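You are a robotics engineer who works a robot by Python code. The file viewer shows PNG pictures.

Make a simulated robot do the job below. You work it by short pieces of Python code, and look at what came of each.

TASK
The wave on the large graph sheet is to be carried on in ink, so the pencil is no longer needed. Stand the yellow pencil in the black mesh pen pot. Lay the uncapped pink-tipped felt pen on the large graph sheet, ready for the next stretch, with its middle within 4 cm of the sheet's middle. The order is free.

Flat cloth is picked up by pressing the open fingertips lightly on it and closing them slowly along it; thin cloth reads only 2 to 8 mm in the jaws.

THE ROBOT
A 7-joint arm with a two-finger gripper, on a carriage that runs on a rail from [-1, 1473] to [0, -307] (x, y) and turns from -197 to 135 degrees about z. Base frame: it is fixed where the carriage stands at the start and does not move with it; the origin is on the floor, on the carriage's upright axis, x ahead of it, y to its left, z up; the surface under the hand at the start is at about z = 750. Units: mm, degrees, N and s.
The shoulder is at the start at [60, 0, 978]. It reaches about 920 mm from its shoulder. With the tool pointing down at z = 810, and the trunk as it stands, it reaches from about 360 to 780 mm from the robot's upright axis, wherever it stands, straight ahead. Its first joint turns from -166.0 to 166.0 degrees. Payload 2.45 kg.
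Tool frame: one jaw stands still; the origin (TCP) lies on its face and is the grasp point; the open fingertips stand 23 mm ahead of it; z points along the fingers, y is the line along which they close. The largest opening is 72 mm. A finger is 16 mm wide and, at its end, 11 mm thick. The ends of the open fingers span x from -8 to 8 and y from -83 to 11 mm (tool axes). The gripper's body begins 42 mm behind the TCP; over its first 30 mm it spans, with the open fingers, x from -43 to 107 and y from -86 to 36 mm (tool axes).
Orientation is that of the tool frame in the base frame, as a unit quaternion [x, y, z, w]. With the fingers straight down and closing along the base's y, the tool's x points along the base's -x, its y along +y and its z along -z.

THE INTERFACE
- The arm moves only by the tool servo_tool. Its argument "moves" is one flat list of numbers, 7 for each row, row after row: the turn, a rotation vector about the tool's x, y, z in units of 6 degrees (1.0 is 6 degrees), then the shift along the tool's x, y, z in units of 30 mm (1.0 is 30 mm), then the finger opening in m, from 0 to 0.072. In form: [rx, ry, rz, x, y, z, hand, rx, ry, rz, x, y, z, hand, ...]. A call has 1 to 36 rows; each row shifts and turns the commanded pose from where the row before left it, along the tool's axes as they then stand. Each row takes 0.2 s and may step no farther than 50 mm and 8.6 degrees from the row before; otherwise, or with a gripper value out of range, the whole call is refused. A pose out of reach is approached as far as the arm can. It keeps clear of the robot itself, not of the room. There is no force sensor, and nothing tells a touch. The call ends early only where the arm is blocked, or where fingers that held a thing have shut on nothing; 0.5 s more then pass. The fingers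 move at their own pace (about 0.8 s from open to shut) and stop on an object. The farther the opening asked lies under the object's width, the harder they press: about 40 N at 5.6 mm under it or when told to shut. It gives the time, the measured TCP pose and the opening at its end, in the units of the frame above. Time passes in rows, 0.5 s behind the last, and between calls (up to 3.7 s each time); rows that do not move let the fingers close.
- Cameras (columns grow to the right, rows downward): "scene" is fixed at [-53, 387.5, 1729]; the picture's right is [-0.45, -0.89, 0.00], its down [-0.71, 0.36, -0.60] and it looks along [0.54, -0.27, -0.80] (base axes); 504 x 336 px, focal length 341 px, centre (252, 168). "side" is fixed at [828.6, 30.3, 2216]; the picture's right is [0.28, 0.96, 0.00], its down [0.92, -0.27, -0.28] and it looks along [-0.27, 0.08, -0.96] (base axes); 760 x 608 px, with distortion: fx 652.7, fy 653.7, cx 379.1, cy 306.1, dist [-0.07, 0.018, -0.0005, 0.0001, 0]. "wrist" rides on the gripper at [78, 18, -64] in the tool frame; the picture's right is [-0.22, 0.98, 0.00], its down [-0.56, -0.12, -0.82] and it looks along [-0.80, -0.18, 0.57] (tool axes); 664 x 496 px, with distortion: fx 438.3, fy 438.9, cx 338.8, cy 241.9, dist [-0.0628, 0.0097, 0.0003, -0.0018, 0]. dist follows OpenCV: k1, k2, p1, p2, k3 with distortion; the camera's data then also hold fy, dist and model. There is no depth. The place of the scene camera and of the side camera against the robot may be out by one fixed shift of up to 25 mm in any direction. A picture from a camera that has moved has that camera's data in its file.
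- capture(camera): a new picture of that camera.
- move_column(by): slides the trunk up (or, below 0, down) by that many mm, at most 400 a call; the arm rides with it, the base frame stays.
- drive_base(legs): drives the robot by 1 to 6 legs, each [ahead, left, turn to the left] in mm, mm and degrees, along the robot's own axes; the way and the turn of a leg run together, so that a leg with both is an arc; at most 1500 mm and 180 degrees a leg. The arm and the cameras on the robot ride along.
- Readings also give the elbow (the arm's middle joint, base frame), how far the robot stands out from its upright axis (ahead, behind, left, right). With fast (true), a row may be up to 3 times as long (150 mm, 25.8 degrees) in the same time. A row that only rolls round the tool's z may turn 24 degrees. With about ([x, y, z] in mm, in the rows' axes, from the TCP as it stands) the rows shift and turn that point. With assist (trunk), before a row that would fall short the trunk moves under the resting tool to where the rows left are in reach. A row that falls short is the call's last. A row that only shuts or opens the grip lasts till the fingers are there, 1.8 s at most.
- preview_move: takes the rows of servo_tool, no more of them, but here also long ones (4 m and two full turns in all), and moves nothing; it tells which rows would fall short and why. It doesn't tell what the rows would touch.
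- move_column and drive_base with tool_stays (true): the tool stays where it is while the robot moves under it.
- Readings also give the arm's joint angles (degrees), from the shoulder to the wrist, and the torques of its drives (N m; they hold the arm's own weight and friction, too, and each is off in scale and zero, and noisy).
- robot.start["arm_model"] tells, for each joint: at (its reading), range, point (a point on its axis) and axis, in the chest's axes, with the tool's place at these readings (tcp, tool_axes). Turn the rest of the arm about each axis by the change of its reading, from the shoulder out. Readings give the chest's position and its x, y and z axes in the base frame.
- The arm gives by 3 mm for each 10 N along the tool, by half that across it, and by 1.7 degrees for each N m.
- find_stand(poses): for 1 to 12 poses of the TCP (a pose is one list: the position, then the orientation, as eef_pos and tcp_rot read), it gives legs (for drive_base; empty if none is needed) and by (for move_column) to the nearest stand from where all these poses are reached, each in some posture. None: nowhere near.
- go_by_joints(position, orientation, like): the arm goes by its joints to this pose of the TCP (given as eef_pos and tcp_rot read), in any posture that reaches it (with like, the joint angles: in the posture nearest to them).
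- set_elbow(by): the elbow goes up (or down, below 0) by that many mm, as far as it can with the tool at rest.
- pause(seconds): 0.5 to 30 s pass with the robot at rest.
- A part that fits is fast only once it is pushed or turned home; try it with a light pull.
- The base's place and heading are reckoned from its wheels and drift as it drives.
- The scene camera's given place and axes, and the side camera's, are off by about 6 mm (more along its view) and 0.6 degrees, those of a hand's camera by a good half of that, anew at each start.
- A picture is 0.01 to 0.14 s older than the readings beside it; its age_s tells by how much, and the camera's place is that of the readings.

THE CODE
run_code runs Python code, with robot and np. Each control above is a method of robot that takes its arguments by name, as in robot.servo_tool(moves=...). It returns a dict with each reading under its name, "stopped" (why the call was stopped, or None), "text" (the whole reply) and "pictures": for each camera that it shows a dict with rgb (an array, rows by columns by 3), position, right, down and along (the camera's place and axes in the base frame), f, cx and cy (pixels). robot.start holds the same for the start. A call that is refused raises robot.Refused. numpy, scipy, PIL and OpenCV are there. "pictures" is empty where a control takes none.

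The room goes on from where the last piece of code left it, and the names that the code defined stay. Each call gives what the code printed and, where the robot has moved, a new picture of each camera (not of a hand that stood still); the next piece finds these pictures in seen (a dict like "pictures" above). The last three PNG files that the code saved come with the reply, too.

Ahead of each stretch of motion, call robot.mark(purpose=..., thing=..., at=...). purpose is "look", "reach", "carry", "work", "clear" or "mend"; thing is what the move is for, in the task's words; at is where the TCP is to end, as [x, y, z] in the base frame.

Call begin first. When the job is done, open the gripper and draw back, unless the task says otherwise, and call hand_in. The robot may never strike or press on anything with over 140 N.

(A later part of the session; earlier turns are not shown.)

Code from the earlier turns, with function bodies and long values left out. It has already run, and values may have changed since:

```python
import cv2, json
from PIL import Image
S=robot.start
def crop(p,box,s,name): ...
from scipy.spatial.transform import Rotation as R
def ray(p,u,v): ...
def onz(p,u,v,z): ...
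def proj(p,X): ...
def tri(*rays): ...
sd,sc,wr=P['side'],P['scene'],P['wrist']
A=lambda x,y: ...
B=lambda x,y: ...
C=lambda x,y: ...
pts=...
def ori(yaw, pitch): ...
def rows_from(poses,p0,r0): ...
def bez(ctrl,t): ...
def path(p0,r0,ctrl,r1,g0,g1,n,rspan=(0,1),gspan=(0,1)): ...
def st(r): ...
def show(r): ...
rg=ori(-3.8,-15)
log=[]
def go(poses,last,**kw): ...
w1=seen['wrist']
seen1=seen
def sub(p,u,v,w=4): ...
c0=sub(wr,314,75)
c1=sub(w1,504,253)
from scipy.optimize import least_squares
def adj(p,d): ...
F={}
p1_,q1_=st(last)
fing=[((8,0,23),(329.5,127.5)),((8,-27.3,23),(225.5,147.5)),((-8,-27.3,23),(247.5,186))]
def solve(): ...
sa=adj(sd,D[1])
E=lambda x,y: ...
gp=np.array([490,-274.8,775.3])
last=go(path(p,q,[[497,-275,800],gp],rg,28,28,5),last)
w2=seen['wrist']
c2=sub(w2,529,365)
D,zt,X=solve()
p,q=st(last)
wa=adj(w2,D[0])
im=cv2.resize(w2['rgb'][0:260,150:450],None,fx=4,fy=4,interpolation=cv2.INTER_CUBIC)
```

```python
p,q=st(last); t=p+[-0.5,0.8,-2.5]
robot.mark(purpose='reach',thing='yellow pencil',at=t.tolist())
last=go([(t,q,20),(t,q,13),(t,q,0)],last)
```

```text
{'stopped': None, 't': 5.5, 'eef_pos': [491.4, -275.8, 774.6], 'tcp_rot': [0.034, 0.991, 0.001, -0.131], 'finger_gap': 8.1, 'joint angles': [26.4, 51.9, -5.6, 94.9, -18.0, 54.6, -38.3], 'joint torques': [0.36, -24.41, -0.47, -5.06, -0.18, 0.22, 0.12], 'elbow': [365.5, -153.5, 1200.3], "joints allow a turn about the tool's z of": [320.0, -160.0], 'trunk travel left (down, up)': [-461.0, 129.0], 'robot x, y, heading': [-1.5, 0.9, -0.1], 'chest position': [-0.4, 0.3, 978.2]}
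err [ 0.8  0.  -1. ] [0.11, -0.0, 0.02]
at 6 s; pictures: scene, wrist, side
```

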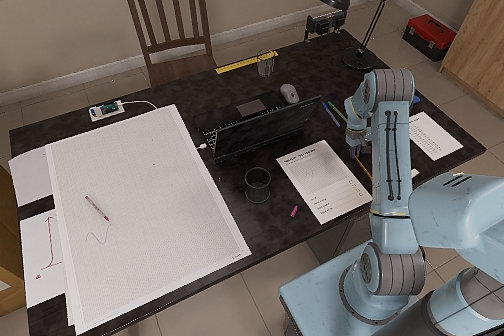

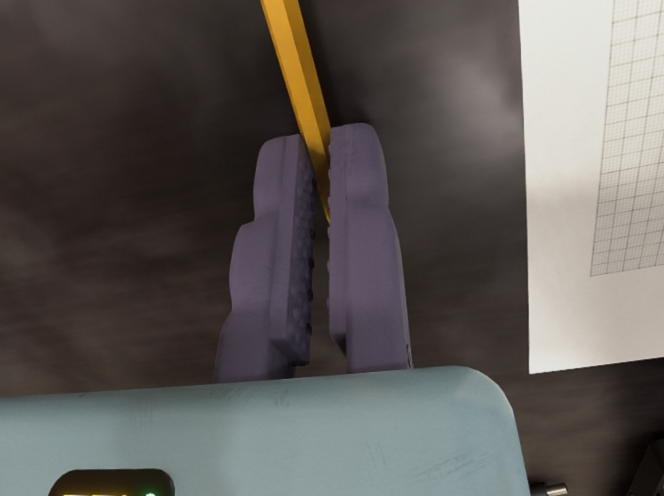

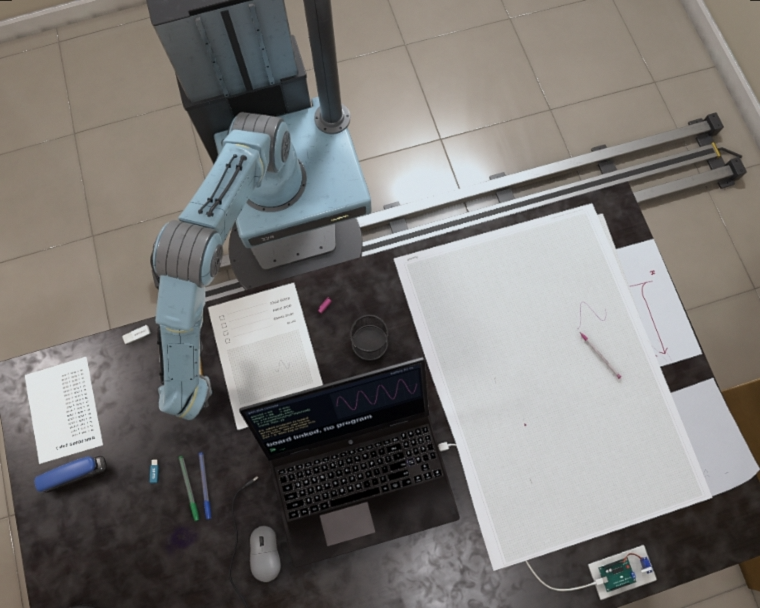

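```python
w3=seen['wrist'];c3=sub(w3,529,374);print(c3,w3['position'])
F['rec c3'][1]+=[(0,w3,c3,1.5)];F['grid'][1]+=[(0,w3,(590.5,276),1.5)]
D,zt,X=solve()
pg,qg=st(last)
def edges(p,v):
    row=p['rgb'][v-1:v+2].astype(float).mean(0);m=(row[:,0]-row[:,2])>35
    i=np.where(m[200:400])[0]+200;return i.min()-.5,i.max()+.5
for v in (5,50,100,120):
    a,b=edges(w3,v)
    for cam in (w3,adj(w3,D[0])):
        o,ra=ray(cam,a,v);_,rb=ray(cam,b,v)
        o=qg.inv().apply(o-pg);ra=qg.inv().apply(ra);rb=qg.inv().apply(rb)
        ta,tb=np.arctan2(ra[1],ra[2]),np.arctan2(rb[1],rb[2]);tm=(ta+tb)/2
        print(v,a,b,'z from y',round(o[2]+(-4.05-o[1])/np.tan(tm),1),'z from width',round(o[2]+8.1*np.cos(tm)**2/(tb-ta),1),'expected',qg.inv().apply(onz(cam,(a+b)/2,v,753.6)-pg))
pe=qg.inv().apply(np.array([352,-270.7,753.6])-pg);pt=qg.inv().apply(np.array([521,-282,753.6])-pg)
print(pe,pt,X['pot rim'],X['pot base'],X['pencil end'],X['pencil tip'])
```

```text
[528.9 373.5] [ 433.9 -253.9  856.2]
cost 31.754069954208493 zt 754.3536139231398 1.8852499589684948
[[0.47, 2.1, -0.98, 0.67, -0.25, 0.32], [7.31, -7.38, 6.12, 0.08, -0.13, 0.16], [-8.72, 4.64, -3.91, -0.18, -0.44, -0.36]]
5 260.5 299.5 z from y 27.4 z from width 30.3 expected [35.5 -5.  31.3]
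5 260.5 299.5 z from y 27.8 z from width 28.7 expected [35.4 -4.9 31.3]
50 273.5 311.5 z from y 25.3 z from width 25.0 expected [26.1 -4.9 28.8]
50 273.5 311.5 z from y 25.5 z from width 23.6 expected [25.9 -4.9 28.8]
100 289.5 324.5 z from y 23.3 z from width 23.3 expected [14.4 -4.7 25.7]
100 289.5 324.5 z from y 23.2 z from width 21.9 expected [14.1 -4.7 25.6]
120 295.5 329.5 z from y 22.2 z from width 21.9 expected [ 9.3 -4.6 24.3]
120 295.5 329.5 z from y 21.9 z from width 20.6 expected [ 8.9 -4.6 24.2]
[129.2  -4.2  56.5] [-34.4  -4.   12.5] [494.  110.5 853. ] [494.6 110.4 762.9] [ 350.8 -271.8  757.9] [ 517.3 -283.   757.9]
at 6 s; pictures: none, as the robot has not moved
```

```python
pe=np.array([129.5,-4.1,55.]);pt=np.array([-33.5,-4.1,11.5])
pot=np.array([495,112.])
rp=ori(0,49)
entry=np.array([487,112,880])-rp.apply(pe); fin=np.array([469,112,757])-rp.apply(pe)
print(entry,fin)
poses=path(pg,qg,[[485,-276,920],[495,-180,1035],[520,20,1035],entry],rp,0,0,18,rspan=(0.04,0.92))
for p,q,g in poses: print(p,'end',p+q.apply(pe),'tip',p+q.apply(pt),'wrist',p+q.apply([0,0,-182]),'body',p+q.apply([107,36,-42]))
print(robot.preview_move(moves=rows_from(poses+[(fin,rp,0)],pg,qg))['text'])
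```

```text
[ 530.5  116.1 1013.8] [512.5 116.1 890.8]
[ 490.8 -275.4  790.5] end [ 351.5 -270.2  771. ] tip [ 519.8 -281.6  770.7] wrist [ 538.  -277.4  966.2] body [ 401.  -232.7  858.6]
[ 490.1 -273.4  811.6] end [ 351.5 -268.5  787.7] tip [ 519.8 -279.6  792.7] wrist [ 531.8 -275.1  988.7] body [ 398.2 -230.9  876.7]
[ 489.8 -268.8  836.5] end [ 352.8 -264.3  804.6] tip [ 520.5 -274.9  819.5] wrist [ 520.9 -270.1 1015.8] body [ 394.  -226.4  896.1]
[ 489.8 -260.3  864. ] end [ 355.3 -256.5  822.8] tip [ 521.6 -266.3  849.1] wrist [ 508.8 -261.2 1045. ] body [ 390.1 -218.3  916.9]
[ 490.5 -247.1  892.5] end [ 359.4 -244.   841.2] tip [ 523.4 -253.   880. ] wrist [ 495.7 -247.6 1074.4] body [ 386.9 -205.4  937.6]
[ 491.9 -228.6  920.5] end [ 365.5 -226.2  858.6] tip [ 525.7 -234.4  910.8] wrist [ 482.1 -228.6 1102.2] body [ 384.7 -187.3  956.8]
[ 494.1 -204.5  946.6] end [ 373.5 -202.9  874. ] tip [ 528.7 -210.1  939.8] wrist [ 468.6 -204.2 1126.8] body [ 384.  -163.7  973.4]
[ 497.1 -175.2  969.6] end [ 383.5 -174.4  886.4] tip [ 532.1 -180.7  966. ] wrist [ 455.6 -174.6 1146.8] body [ 384.8 -134.9  986.3]
[ 500.7 -141.5  988.7] end [ 395.2 -141.5  895.5] tip [ 536.  -146.8  988.3] wrist [ 443.2 -140.7 1161.3] body [ 387.2 -101.7  994.9]
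[ 504.9 -104.6 1003.4] end [ 408.3 -105.4  901. ] tip [ 540.1 -109.7 1006.3] wrist [ 431.8 -103.7 1170.1] body [391.1 -65.5 999.1]
[ 509.3  -66.4 1013.7] end [422.3 -67.9 903. ] tip [ 544.1  -71.3 1019.7] wrist [ 421.6  -65.5 1173.1] body [396.1 -27.8 999.1]
[ 513.7  -28.4 1019.9] end [436.7 -30.7 902.1] tip [ 547.9  -33.1 1028.9] wrist [ 412.5  -27.6 1171.1] body [402.1   9.5 995.5]
[ 517.9    7.4 1022.6] end [450.8   4.5 899. ] tip [ 551.3    2.8 1034.5] wrist [ 404.6    8.  1165.1] body [408.5  44.7 989.1]
[ 521.7   39.5 1022.8] end [464.1  36.1 894.4] tip [ 554.1   35.1 1037.1] wrist [ 398.    39.9 1156.2] body [414.9  76.3 980.9]
[ 524.9   66.8 1021.2] end [476.2  63.  889.2] tip [ 556.2   62.6 1037.7] wrist [ 392.4   67.  1145.9] body [421.1 103.1 972.1]
[ 527.4   88.7 1018.7] end [483.9  84.6 884.9] tip [ 558.1   84.6 1036.4] wrist [ 390.    88.7 1138.1] body [425.5 124.7 965.5]
[ 529.2  105.  1016. ] end [485.8 100.9 882.2] tip [ 559.9  100.9 1033.8] wrist [ 391.9  105.  1135.5] body [427.3 141.  962.9]
[ 530.5  116.1 1013.8] end [487. 112. 880.] tip [ 561.1  112.  1031.6] wrist [ 393.1  116.1 1133.2] body [428.6 152.1 960.6]
every row is in reach
at 6 s; pictures: scene, wrist, side
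```

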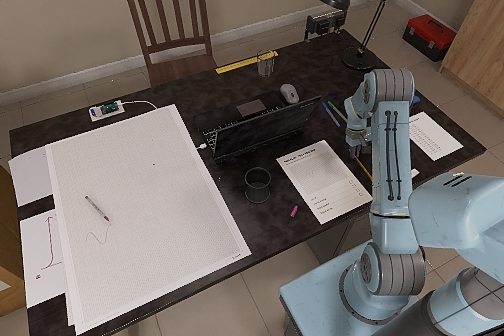

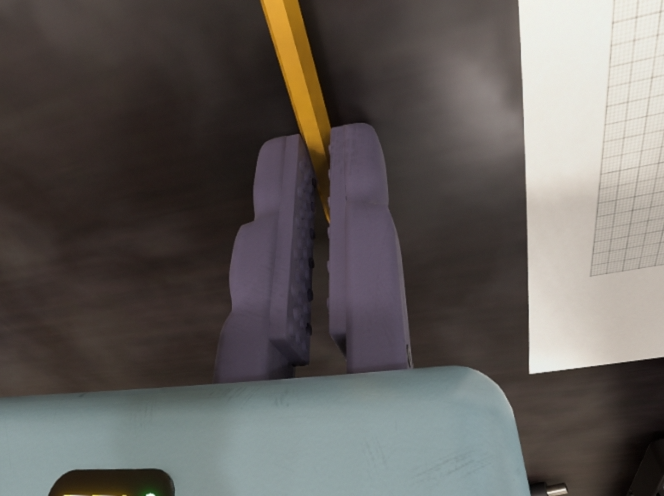

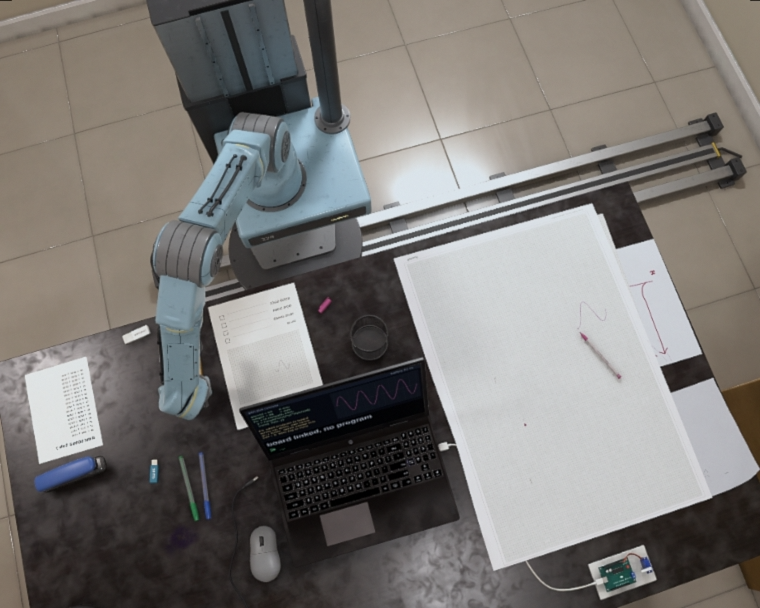

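```python
robot.mark(purpose='carry',thing='yellow pencil',at=fin.tolist())
last=go(poses,last)
```

```text
{'stopped': None, 't': 10.1, 'eef_pos': [528.6, 114.6, 1013.5], 'tcp_rot': [-0.001, 0.91, 0.001, 0.414], 'finger_gap': 0.2, 'joint angles': [-59.6, 17.1, -47.3, 130.3, 12.7, -11.0, 11.2], 'joint torques': [0.12, -11.84, -1.32, -6.58, -0.2, -0.88, 0.05], 'elbow': [157.1, 107.1, 1360.3], "joints allow a turn about the tool's z of": [210.0, -360.0], 'trunk travel left (down, up)': [-461.0, 129.0], 'robot x, y, heading': [-1.5, 0.9, -0.1], 'chest position': [-0.4, 0.2, 978.3]}
err [-1.9 -1.5 -0.3] [-0.15, 0.07, -0.06]
at 10 s; pictures: scene, wrist, side
```

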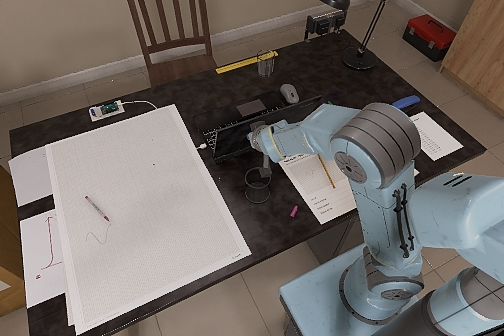

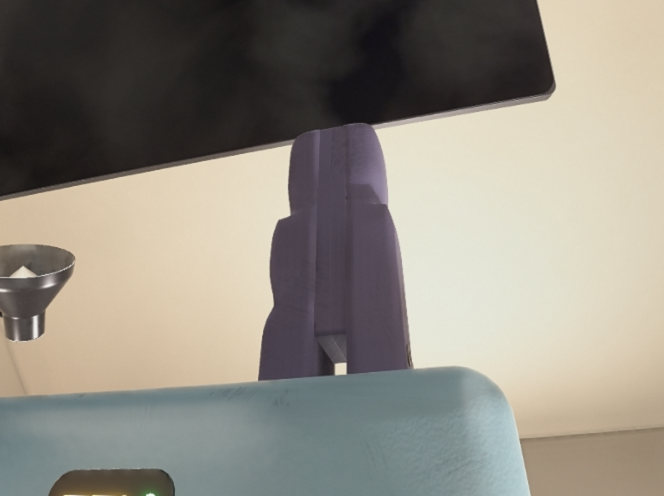

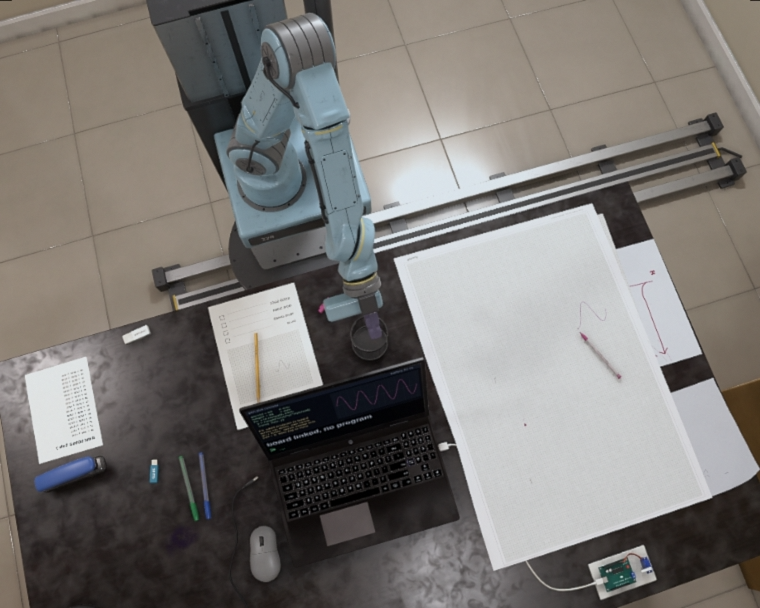

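```python
s4=seen
print(last['text'])
crop(seen['side'],(200,270,400,440),6,'a.png')
crop(seen['scene'],(230,100,380,230),8,'b.png')
crop(w3,(230,90,410,260),6,'c.png')
```

```text
t: 10.1
eef_pos: [528.6, 114.6, 1013.5]
tcp_rot: [-0.001, 0.91, 0.001, 0.414]
finger_gap: 0.2
joint angles: [-59.6, 17.1, -47.3, 130.3, 12.7, -11.0, 11.2]
joint torques: [0.12, -11.84, -1.32, -6.58, -0.2, -0.88, 0.05]
elbow: [157.1, 107.1, 1360.3]
joints allow a turn about the tool's z of: [210.0, -360.0]
trunk travel left (down, up): [-461.0, 129.0]
robot x, y, heading: [-1.5, 0.9, -0.1]
stands out: [552.0, 228.0, 1683.0, 517.0]
chest position: [-0.4, 0.2, 978.3]
chest axes: [[1.0, 0.0, 0.0], [0.0, 1.0, 0.0001], [0.0, -0.0001, 1.0]]
at 10 s; pictures: a.png, b.png, c.png
```

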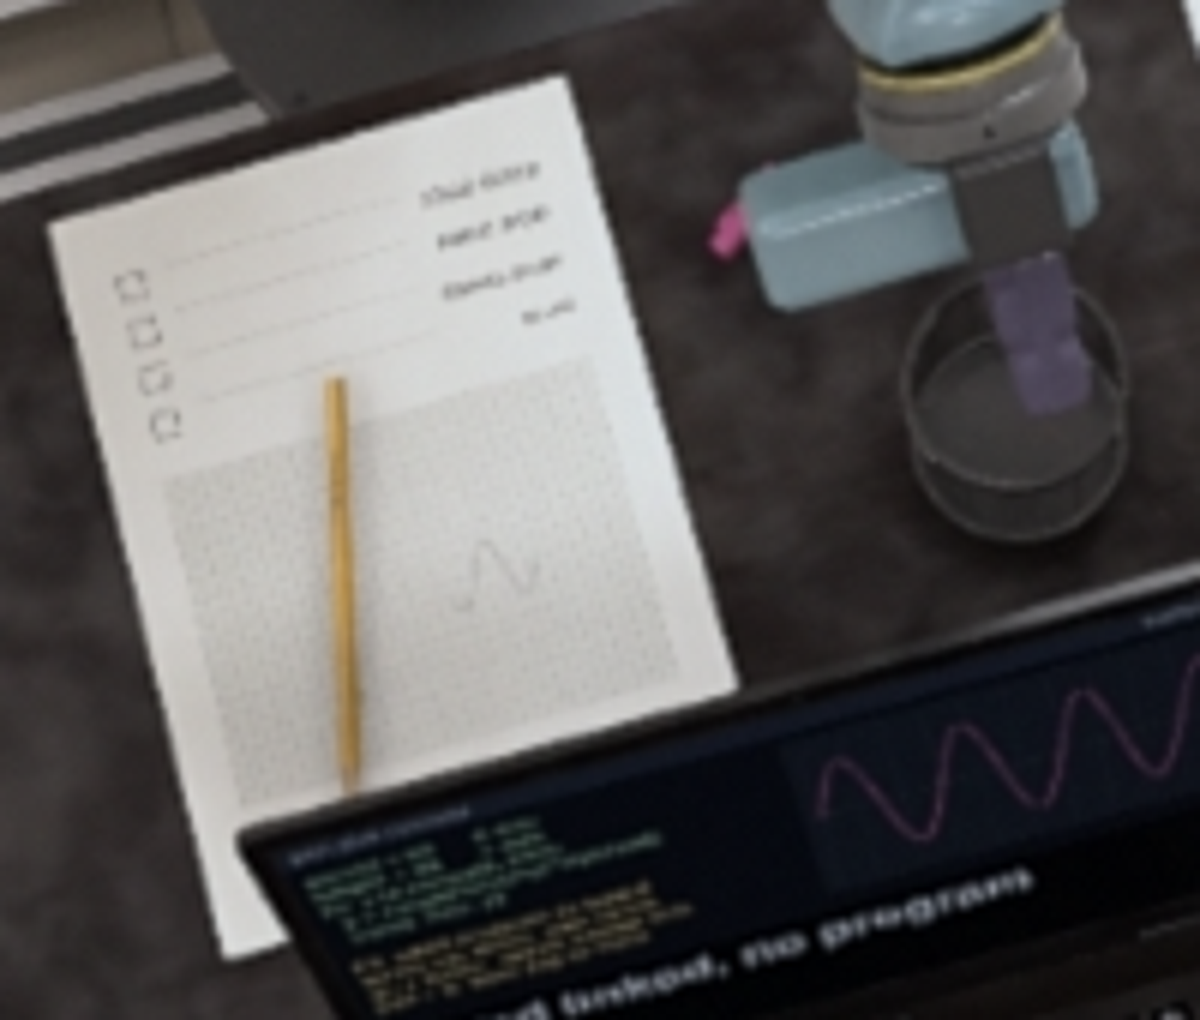

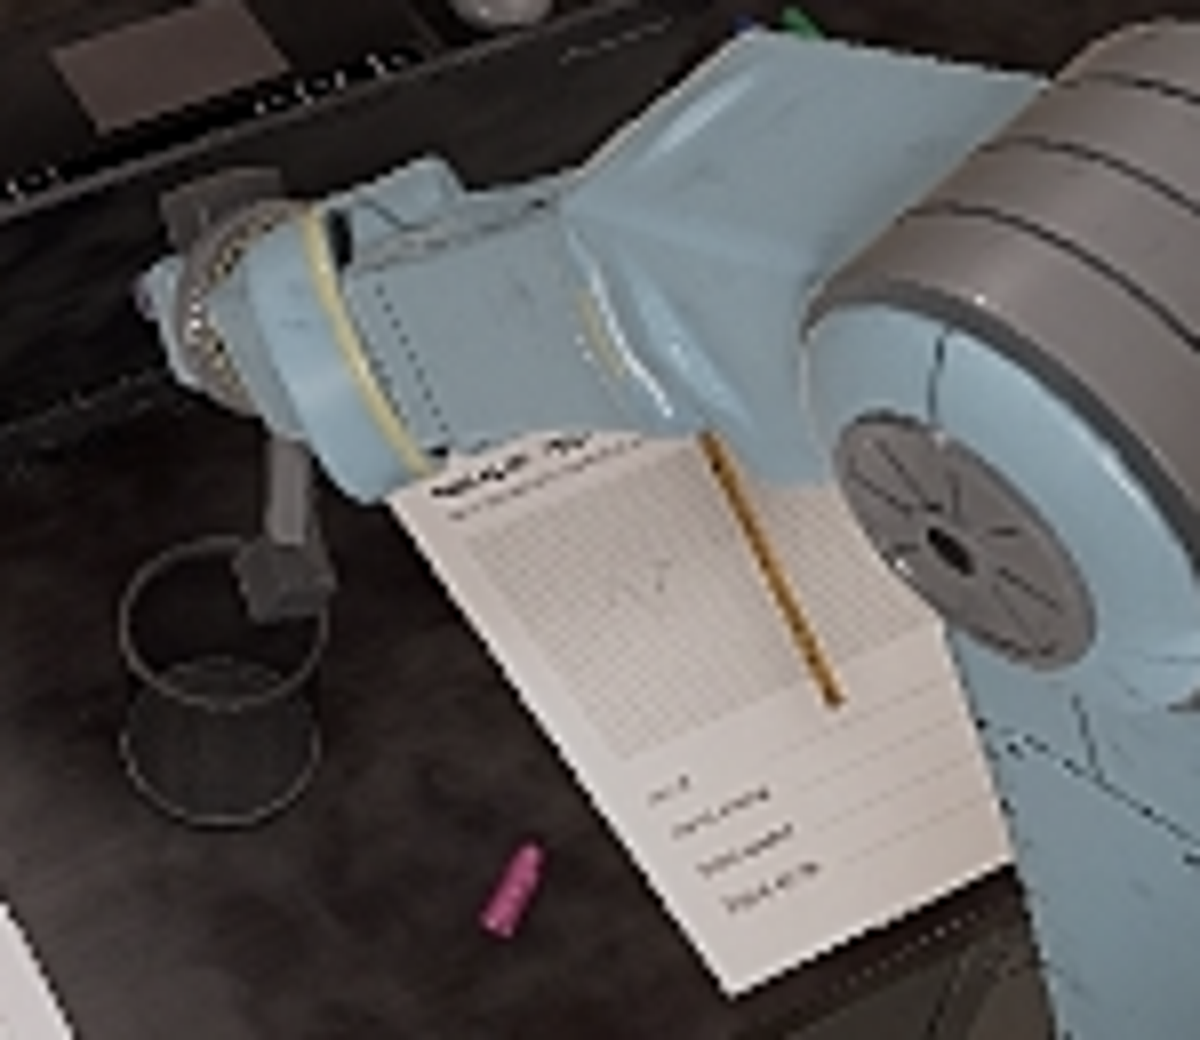

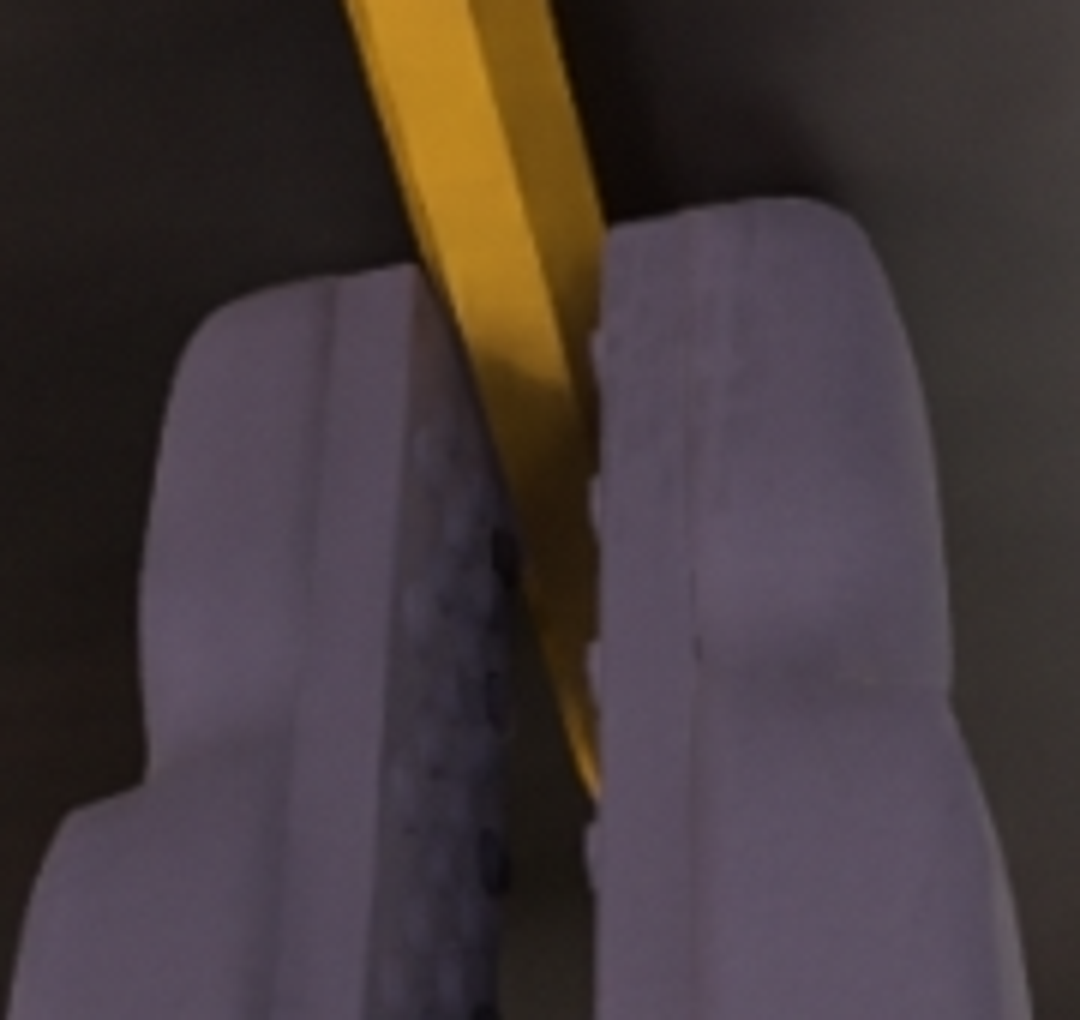

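```python
G=lambda x,y:(200+(x+.5)/6-.5,270+(y+.5)/6-.5)
H=lambda x,y:(230+(x+.5)/8-.5,100+(y+.5)/8-.5)
sa,ca=adj(sd,D[1]),adj(sc,D[2])
e=onz(sa,*G(335,377),zt+3.7);t=onz(sa,*G(351,785),zt+3.7);print(e,t,np.degrees(np.arctan2(*(t-e)[[1,0]])),np.linalg.norm(t-e))
e2=onz(ca,*H(835,705),zt+3.7);t2=onz(ca,*H(706,436),zt+3.7);print(e2,t2,np.degrees(np.arctan2(*(t2-e2)[[1,0]])))
p,q=st(last)
print('fingertip',proj(sa,p+q.apply([-8,0,23])),G(1058,410))
for k,a,b in [('lid R',G(238,832),C(962,288)),('lid L',(423.5,358.5),C(648,390))]:
    print(k,tri(ray(sa,*a),ray(ca,*b)))
print('lid L wrist',tri(ray(sa,423.5,358.5),ray(adj(s4['wrist'],D[0]),555,94)))
ims=[]
for pic,r in ((sd,S),(seen1['side'],log[0])):
    pp,qq=st(r);w=pp+qq.apply([0,0,-182]);u=proj(sa,w)[0].astype(int)
    im=cv2.resize(pic['rgb'][u[1]-70:u[1]+70,u[0]-60:u[0]+60],None,fx=6,fy=6,interpolation=cv2.INTER_CUBIC)
    for rad in (50,70,90):
        c=proj(sa,[w+[rad*np.cos(a),rad*np.sin(a),0] for a in np.linspace(0,6.283,60)])
        cv2.polylines(im,[((c-u+[60.5,70.5])*6).astype(np.int32)],True,(255,0,0),1)
    ims.append(im)
Image.fromarray(np.hstack(ims)).save('a.png')
```

```text
[ 396.  -134.3  758.1] [ 549.8 -165.7  758.1] -11.535536154379669 156.96971931177384
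[ 397.1 -132.9  758.1] [ 545.9 -164.   758.1] -11.809987944541804
fingertip [[377.9 341. ]] (375.91666666666663, 337.9166666666667)
lid R (array([ 599.3, -168.1,  993.4]), [np.float64(2.1265938570067497), np.float64(2.1265938570066996)])
lid L (array([607.5, 190. , 997.1]), [np.float64(1.9131789254193168), np.float64(1.913178925419246)])
lid L wrist (array([605.9, 189.2, 992.3]), [np.float64(0.38816430972783567), np.float64(0.38816430972780164)])
at 10 s; pictures: a.png
```

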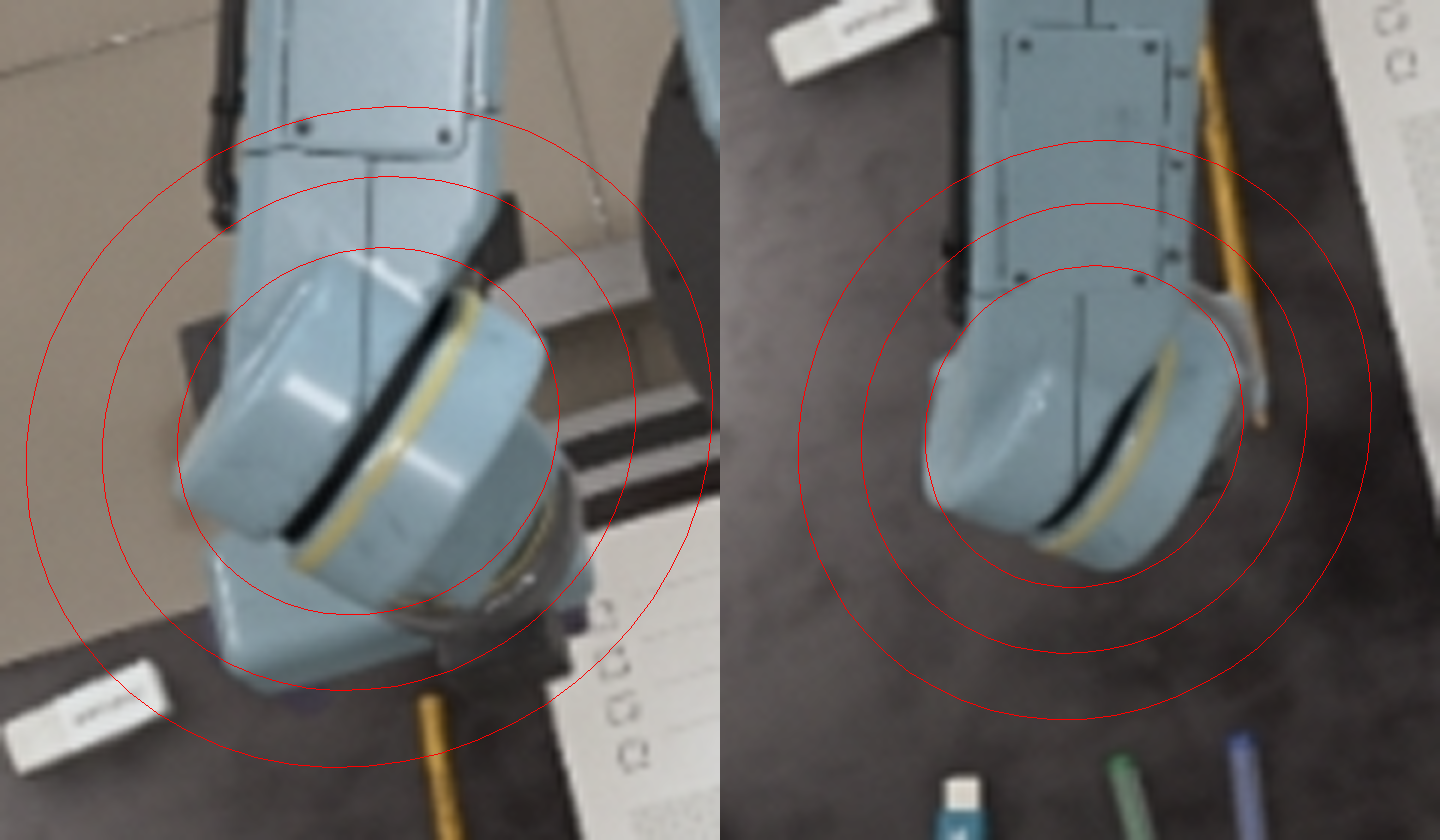

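```python
rg=ori(-11.7,0)
pre=np.array([512,-151,812.])
p,q=st(last)
poses=path(p,q,[[515,-40,990],[508,-150,900],pre],rg,0,24,14,rspan=(0,.9),gspan=(0,.3))
pv=robot.preview_move(moves=rows_from(poses,p,q))['text'];print(pv)
if 'every row' in pv:
    robot.mark(purpose='mend',thing='yellow pencil',at=[512,-151,772])
    last=go(poses,last)
```

```text
every row is in reach
{'stopped': None, 't': 13.5, 'eef_pos': [511.6, -148.4, 812.2], 'tcp_rot': [0.102, 0.995, 0.003, -0.001], 'finger_gap': 23.9, 'joint angles': [17.1, 40.3, -1.5, 112.2, -5.5, 32.1, -17.2], 'joint torques': [0.54, -22.19, 0.07, -4.58, -0.07, -0.06, 0.17], 'elbow': [338.1, -86.7, 1263.7], "joints allow a turn about the tool's z of": [310.0, -200.0], 'trunk travel left (down, up)': [-461.0, 129.0], 'robot x, y, heading': [-1.5, 0.9, -0.1], 'chest position': [-0.4, 0.3, 978.3]}
err [-0.4  2.6  0.2] [-0.33, 0.15, 0.01]
at 14 s; pictures: scene, wrist, side
```

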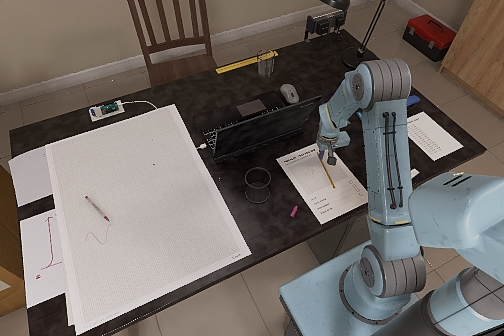

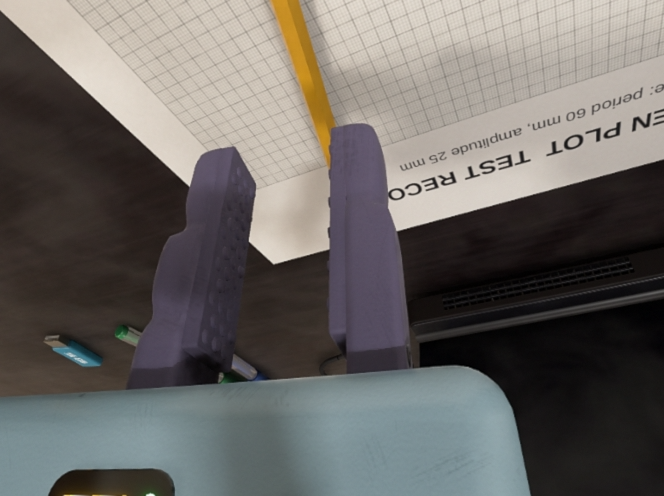

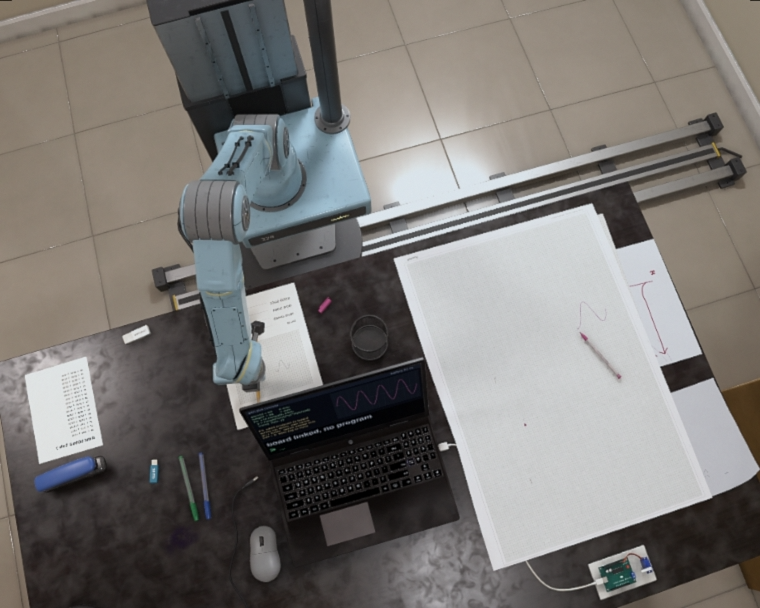

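```python
s5=seen;w5=seen['wrist'];c5=sub(w5,274,264);print(c5,w5['position'])
def ortho(p,z,x0,x1,y0,y1,s):
    xs=np.arange(x1,x0,-1/s);ys=np.arange(y1,y0,-1/s)
    Y,Xx=np.meshgrid(ys,xs);u=proj(p,np.stack([Xx.ravel(),Y.ravel(),np.full(Xx.size,z)],1)).astype(np.float32).reshape(Xx.shape+(2,))
    return cv2.remap(p['rgb'],u[...,0],u[...,1],cv2.INTER_CUBIC)
ims=[ortho(adj(w,D[0]),750,480,620,-240,-100,5) for w in (w1,w3,w5)]
Image.fromarray(np.hstack(ims)).save('a.png')
for w,c in ((wr,c0),(w1,c1),(w2,c2),(w3,c3),(w5,c5)): print(onz(adj(w,D[0]),*c,750),onz(w,*c,750))
F['rec c3'][1]+=[(0,w5,c5,1.5)]
F['green end'][1]+=[(0,w5,(121,332),2)]
F['lidL']=[None,[(1,sd,(423.5,358.5),1),(2,sc,C(648,390),1),(0,s4['wrist'],(555,94),4)]]
D,zt,X=solve()
for v in (5,50,100):
    row=w5['rgb'][v].astype(float);i=np.where((row[200:400,0]-row[200:400,2])>70)[0]+200
    for z in (752,755,758):print(v,z,onz(adj(w5,D[0]),(i.min()+i.max())/2,v,z),i.max()-i.min()+1)
```

```text
[273.1 264. ] [ 438.7 -114.2  875.3]
[ 601.7 -228.2  750. ] [ 606.5 -228.9  750. ]
[ 601.9 -226.2  750. ] [ 601.9 -225.9  750. ]
[ 604.9 -226.7  750. ] [ 604.3 -226.1  750. ]
[ 606.  -227.8  750. ] [ 605.3 -227.2  750. ]
[ 603.8 -226.8  750. ] [ 605.4 -226.9  750. ]
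cost 38.47881350909858 zt 751.6899041119111 1.5332790834356433
[[0.22, 1.61, -0.31, 0.44, -0.23, 0.54], [11.1, -4.45, 1.32, 0.07, -0.18, 0.23], [-10.98, 4.61, -4.74, -0.15, -0.45, -0.3]]
5 752 [ 488.  -151.6  752. ] 28
5 755 [ 486.8 -150.7  755. ] 28
5 758 [ 485.6 -149.8  758. ] 28
50 752 [ 501.8 -154.6  752. ] 27
50 755 [ 500.3 -153.6  755. ] 27
50 758 [ 498.8 -152.6  758. ] 27
100 752 [ 520.2 -158.5  752. ] 23
100 755 [ 518.3 -157.4  755. ] 23
100 758 [ 516.3 -156.4  758. ] 23
at 14 s; pictures: none, as the robot has not moved
```

View /workdir/runs/start0/a.png

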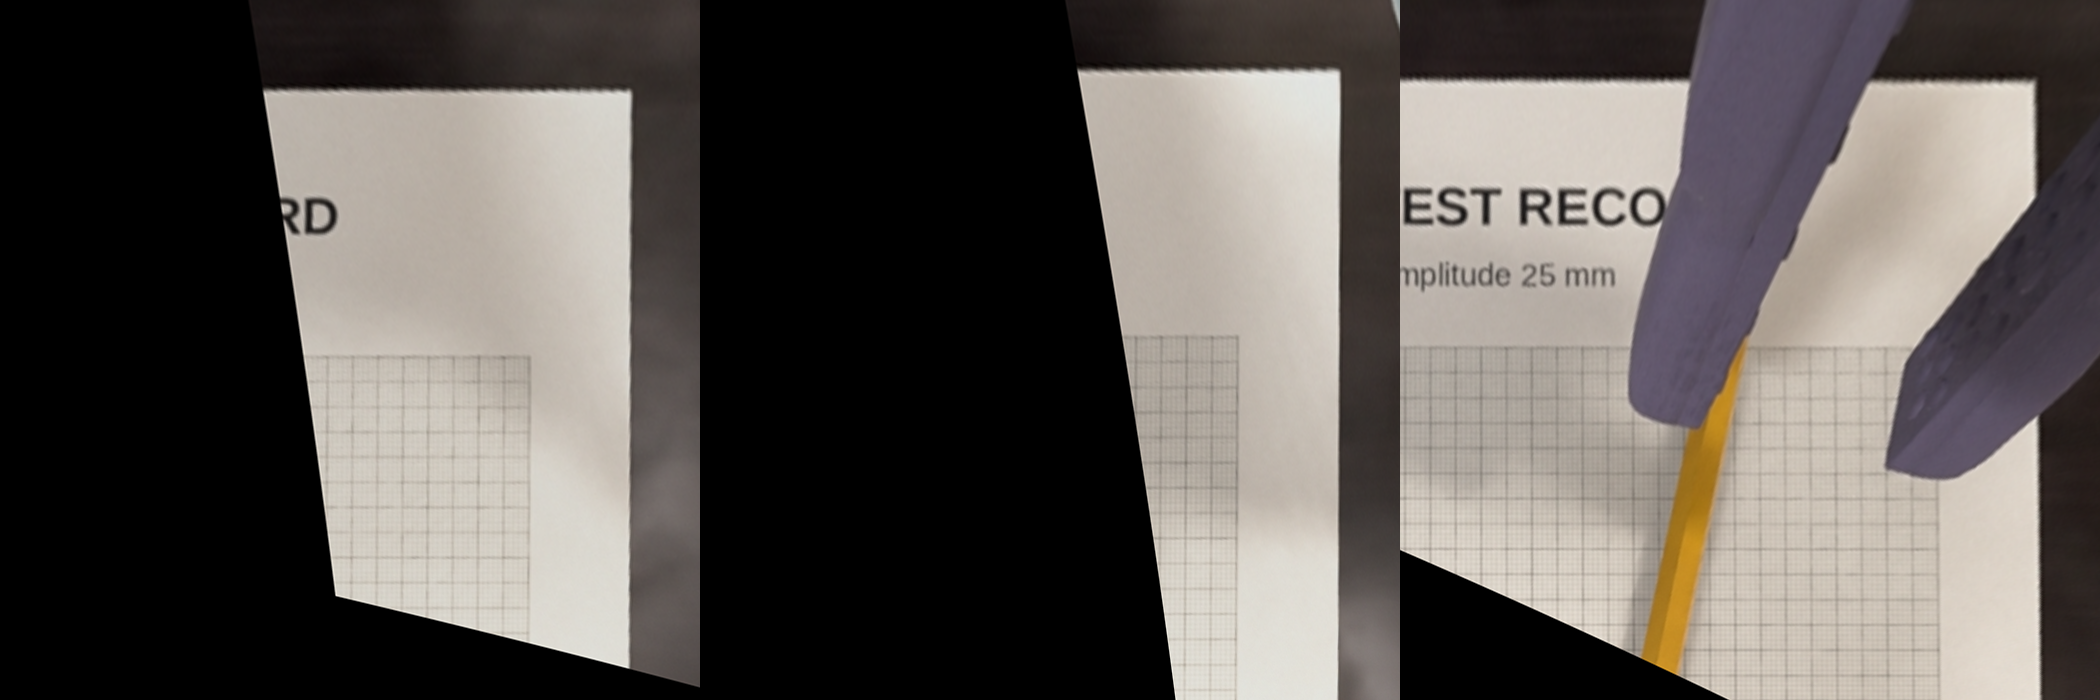

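```python
def period(w,box):
    im=ortho(adj(w,D[0]),750,*box,10).astype(float).mean(2);out=[]
    im=im-cv2.GaussianBlur(im,(0,0),20)
    im*=np.outer(np.hanning(im.shape[0])**.5,np.hanning(im.shape[1])**.5)
    for ax in (0,1):
        s=im.mean(1-ax);x=np.arange(len(s))/10;Ts=np.arange(4,6.5,.005)
        sc_=[sum(abs(np.sum(s*np.exp(2j*np.pi*k*x/T))) for k in (1,2,3)) for T in Ts]
        T=Ts[np.argmax(sc_)];h=adj(w,D[0])['position'][2]-750
        out.append((round(T,3),round(750+h-h*5/T,1)))
    return out
print(period(w1,(505,550,-210,-185)));print(period(w3,(470,530,-210,-198)));print(period(w5,(510,550,-145,-100)),period(w5,(490,530,-205,-170)))
```

```text
[(np.float64(5.01), np.float64(750.3)), (np.float64(5.03), np.float64(751.0))]
[(np.float64(5.055), np.float64(751.2)), (np.float64(5.005), np.float64(750.1))]
[(np.float64(5.035), np.float64(750.9)), (np.float64(5.06), np.float64(751.5))] [(np.float64(5.04), np.float64(751.0)), (np.float64(5.04), np.float64(751.0))]
at 14 s; pictures: none, as the robot has not moved
```

```python
gp=np.array([512.5,-150.5,771.8])
robot.mark(purpose='mend',thing='yellow pencil',at=gp.tolist())
p,q=st(last)
last=go(path(p,q,[[512.5,-150.3,785],gp],ori(-12,0),24,24,5),last)
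```

```text
{'stopped': None, 't': 14.7, 'eef_pos': [514.3, -150.8, 775.5], 'tcp_rot': [0.106, 0.994, -0.003, 0.001], 'finger_gap': 23.9, 'joint angles': [16.9, 45.1, -1.9, 111.7, -4.0, 26.8, -15.3], 'joint torques': [0.64, -18.36, 0.48, -3.23, -0.11, -0.07, 0.15], 'elbow': [358.6, -91.6, 1236.6], "joints allow a turn about the tool's z of": [310.0, -200.0], 'trunk travel left (down, up)': [-461.0, 129.0], 'robot x, y, heading': [-1.5, 0.9, -0.1], 'chest position': [-0.7, 0.4, 978.4]}
err [ 1.8 -0.3  3.7] [0.33, -0.15, 0.17]
at 15 s; pictures: scene, wrist, side
```

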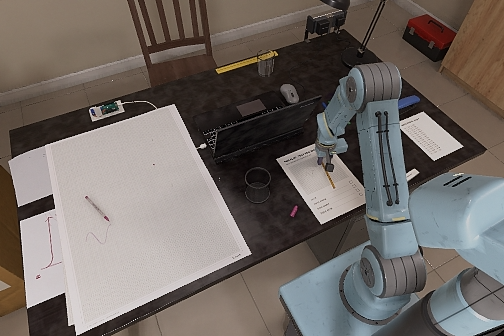

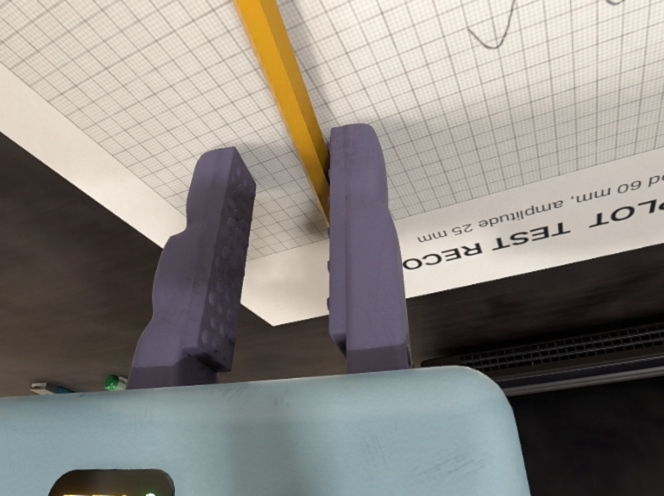

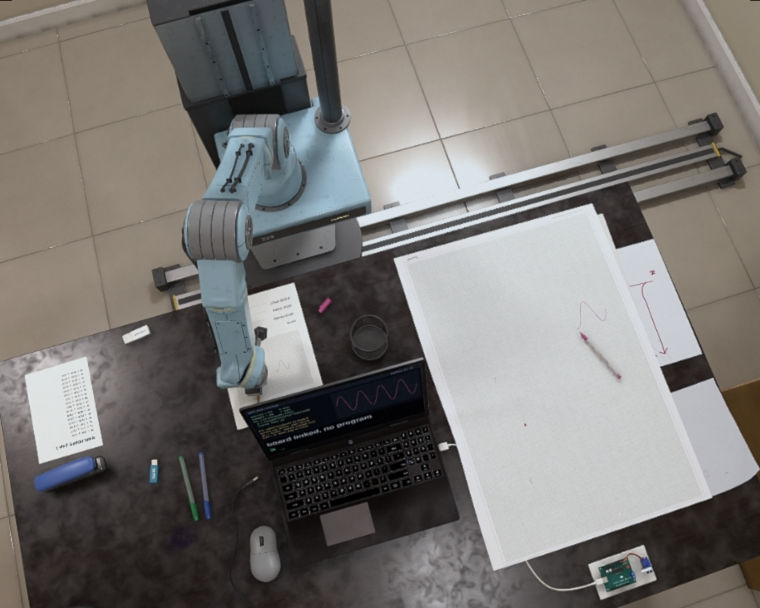

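```python
w6=seen['wrist'];print(w6['position'],adj(w6,D[0])['position'])
print(period(w6,(495,530,-135,-105)),period(w6,(475,505,-195,-165)))
p,q=st(last)
for v in (5,50,100):
    row=w6['rgb'][v].astype(float);i=np.where((row[200:400,0]-row[200:400,2])>70)[0]+200
    print(v,q.inv().apply(onz(adj(w6,D[0]),(i.min()+i.max())/2,v,754.5)-p),i.min(),i.max())
crop(w6,(170,60,410,260),5,'a.png')
```

```text
[ 440.4 -115.3  837.1] [ 441.1 -115.4  838.6]
[(np.float64(5.08), np.float64(751.4)), (np.float64(5.105), np.float64(751.8))] [(np.float64(5.125), np.float64(752.2)), (np.float64(5.075), np.float64(751.3))]
5 [42.8 -5.1 20.9] 234 277
50 [33.1 -5.2 20.9] 253 292
100 [20.3 -5.1 21. ] 275 309
at 15 s; pictures: a.png
```

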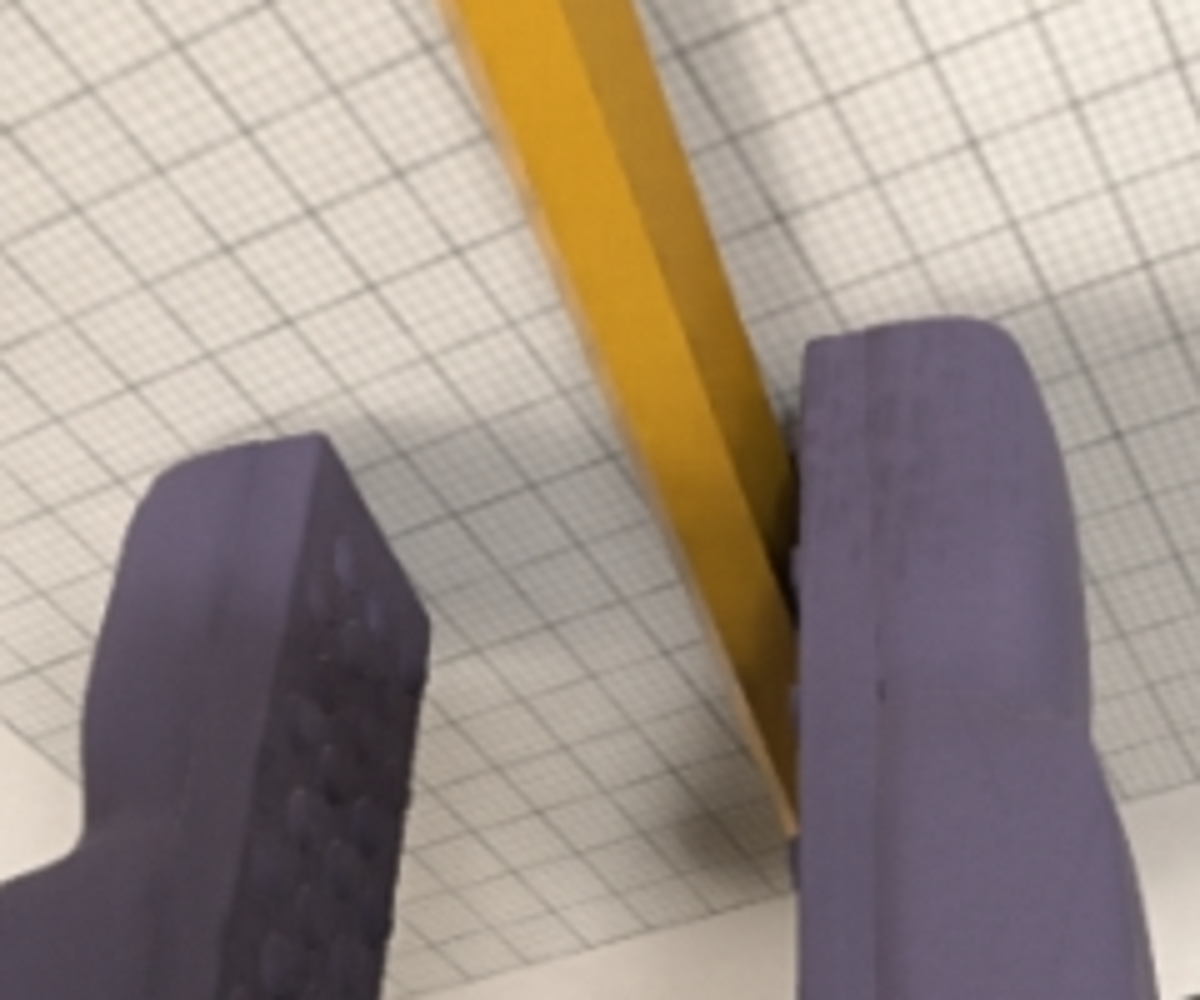

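```python
p,q=st(last);t=p+[0,0,2.2]
robot.mark(purpose='mend',thing='yellow pencil',at=p.tolist())
last=go([(t,q,24),(t,q,4.5)],last)
```

```text
{'stopped': None, 't': 15.5, 'eef_pos': [514.4, -150.7, 775.5], 'tcp_rot': [0.106, 0.994, -0.002, 0.001], 'finger_gap': 8.1, 'joint angles': [17.0, 45.0, -1.8, 111.7, -4.0, 26.8, -15.4], 'joint torques': [0.88, -22.28, 0.08, -4.38, -0.14, 0.08, 0.06], 'elbow': [359.5, -93.5, 1236.8], "joints allow a turn about the tool's z of": [310.0, -200.0], 'trunk travel left (down, up)': [-461.0, 129.0], 'robot x, y, heading': [-1.5, 0.9, -0.1], 'chest position': [-0.4, 0.3, 978.2]}
err [ 0.1  0.1 -2.2] [-0.11, 0.01, 0.0]
at 16 s; pictures: scene, wrist, side
```

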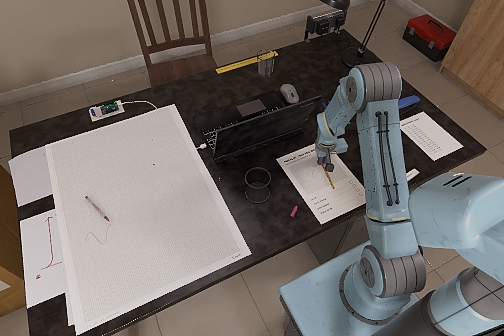

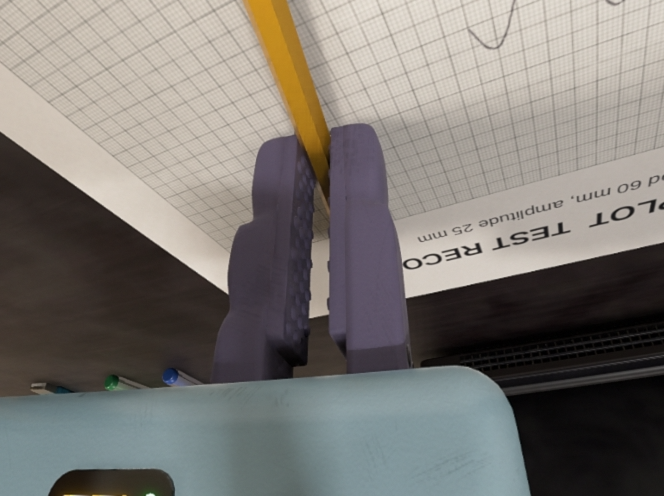

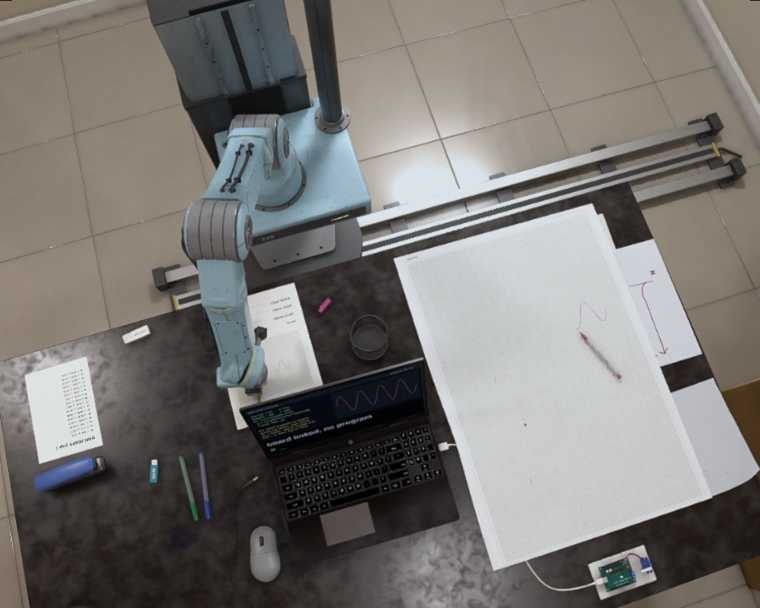

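```python
w7=seen['wrist'];s7=seen;pg,qg=st(last)
robot.mark(purpose='carry',thing='yellow pencil',at=[508,116,872])
last=go(path(pg,qg,[pg+[0,0,35]],qg,4.5,4.5,3),last)
w8=seen['wrist']
Image.fromarray(cv2.resize(np.hstack([w7['rgb'][0:240,220:400],w8['rgb'][0:240,220:400]]),None,fx=4,fy=4,interpolation=cv2.INTER_CUBIC)).save('b.png')
```

```text
{'stopped': None, 't': 16.6, 'eef_pos': [511.7, -151.3, 810.2], 'tcp_rot': [0.106, 0.994, -0.002, 0.001], 'finger_gap': 8.1, 'joint angles': [16.8, 40.6, -2.1, 111.9, -5.5, 31.6, -16.6], 'joint torques': [0.62, -20.79, 0.04, -5.18, -0.13, -0.03, 0.07], 'elbow': [342.1, -86.2, 1261.7], "joints allow a turn about the tool's z of": [310.0, -200.0], 'trunk travel left (down, up)': [-461.0, 129.0], 'robot x, y, heading': [-1.5, 0.9, -0.1], 'chest position': [-0.3, 0.3, 978.2]}
err [-2.7 -0.6 -0.3] [-0.0, 0.0, 0.0]
at 17 s; pictures: scene, wrist, side, b.png
```

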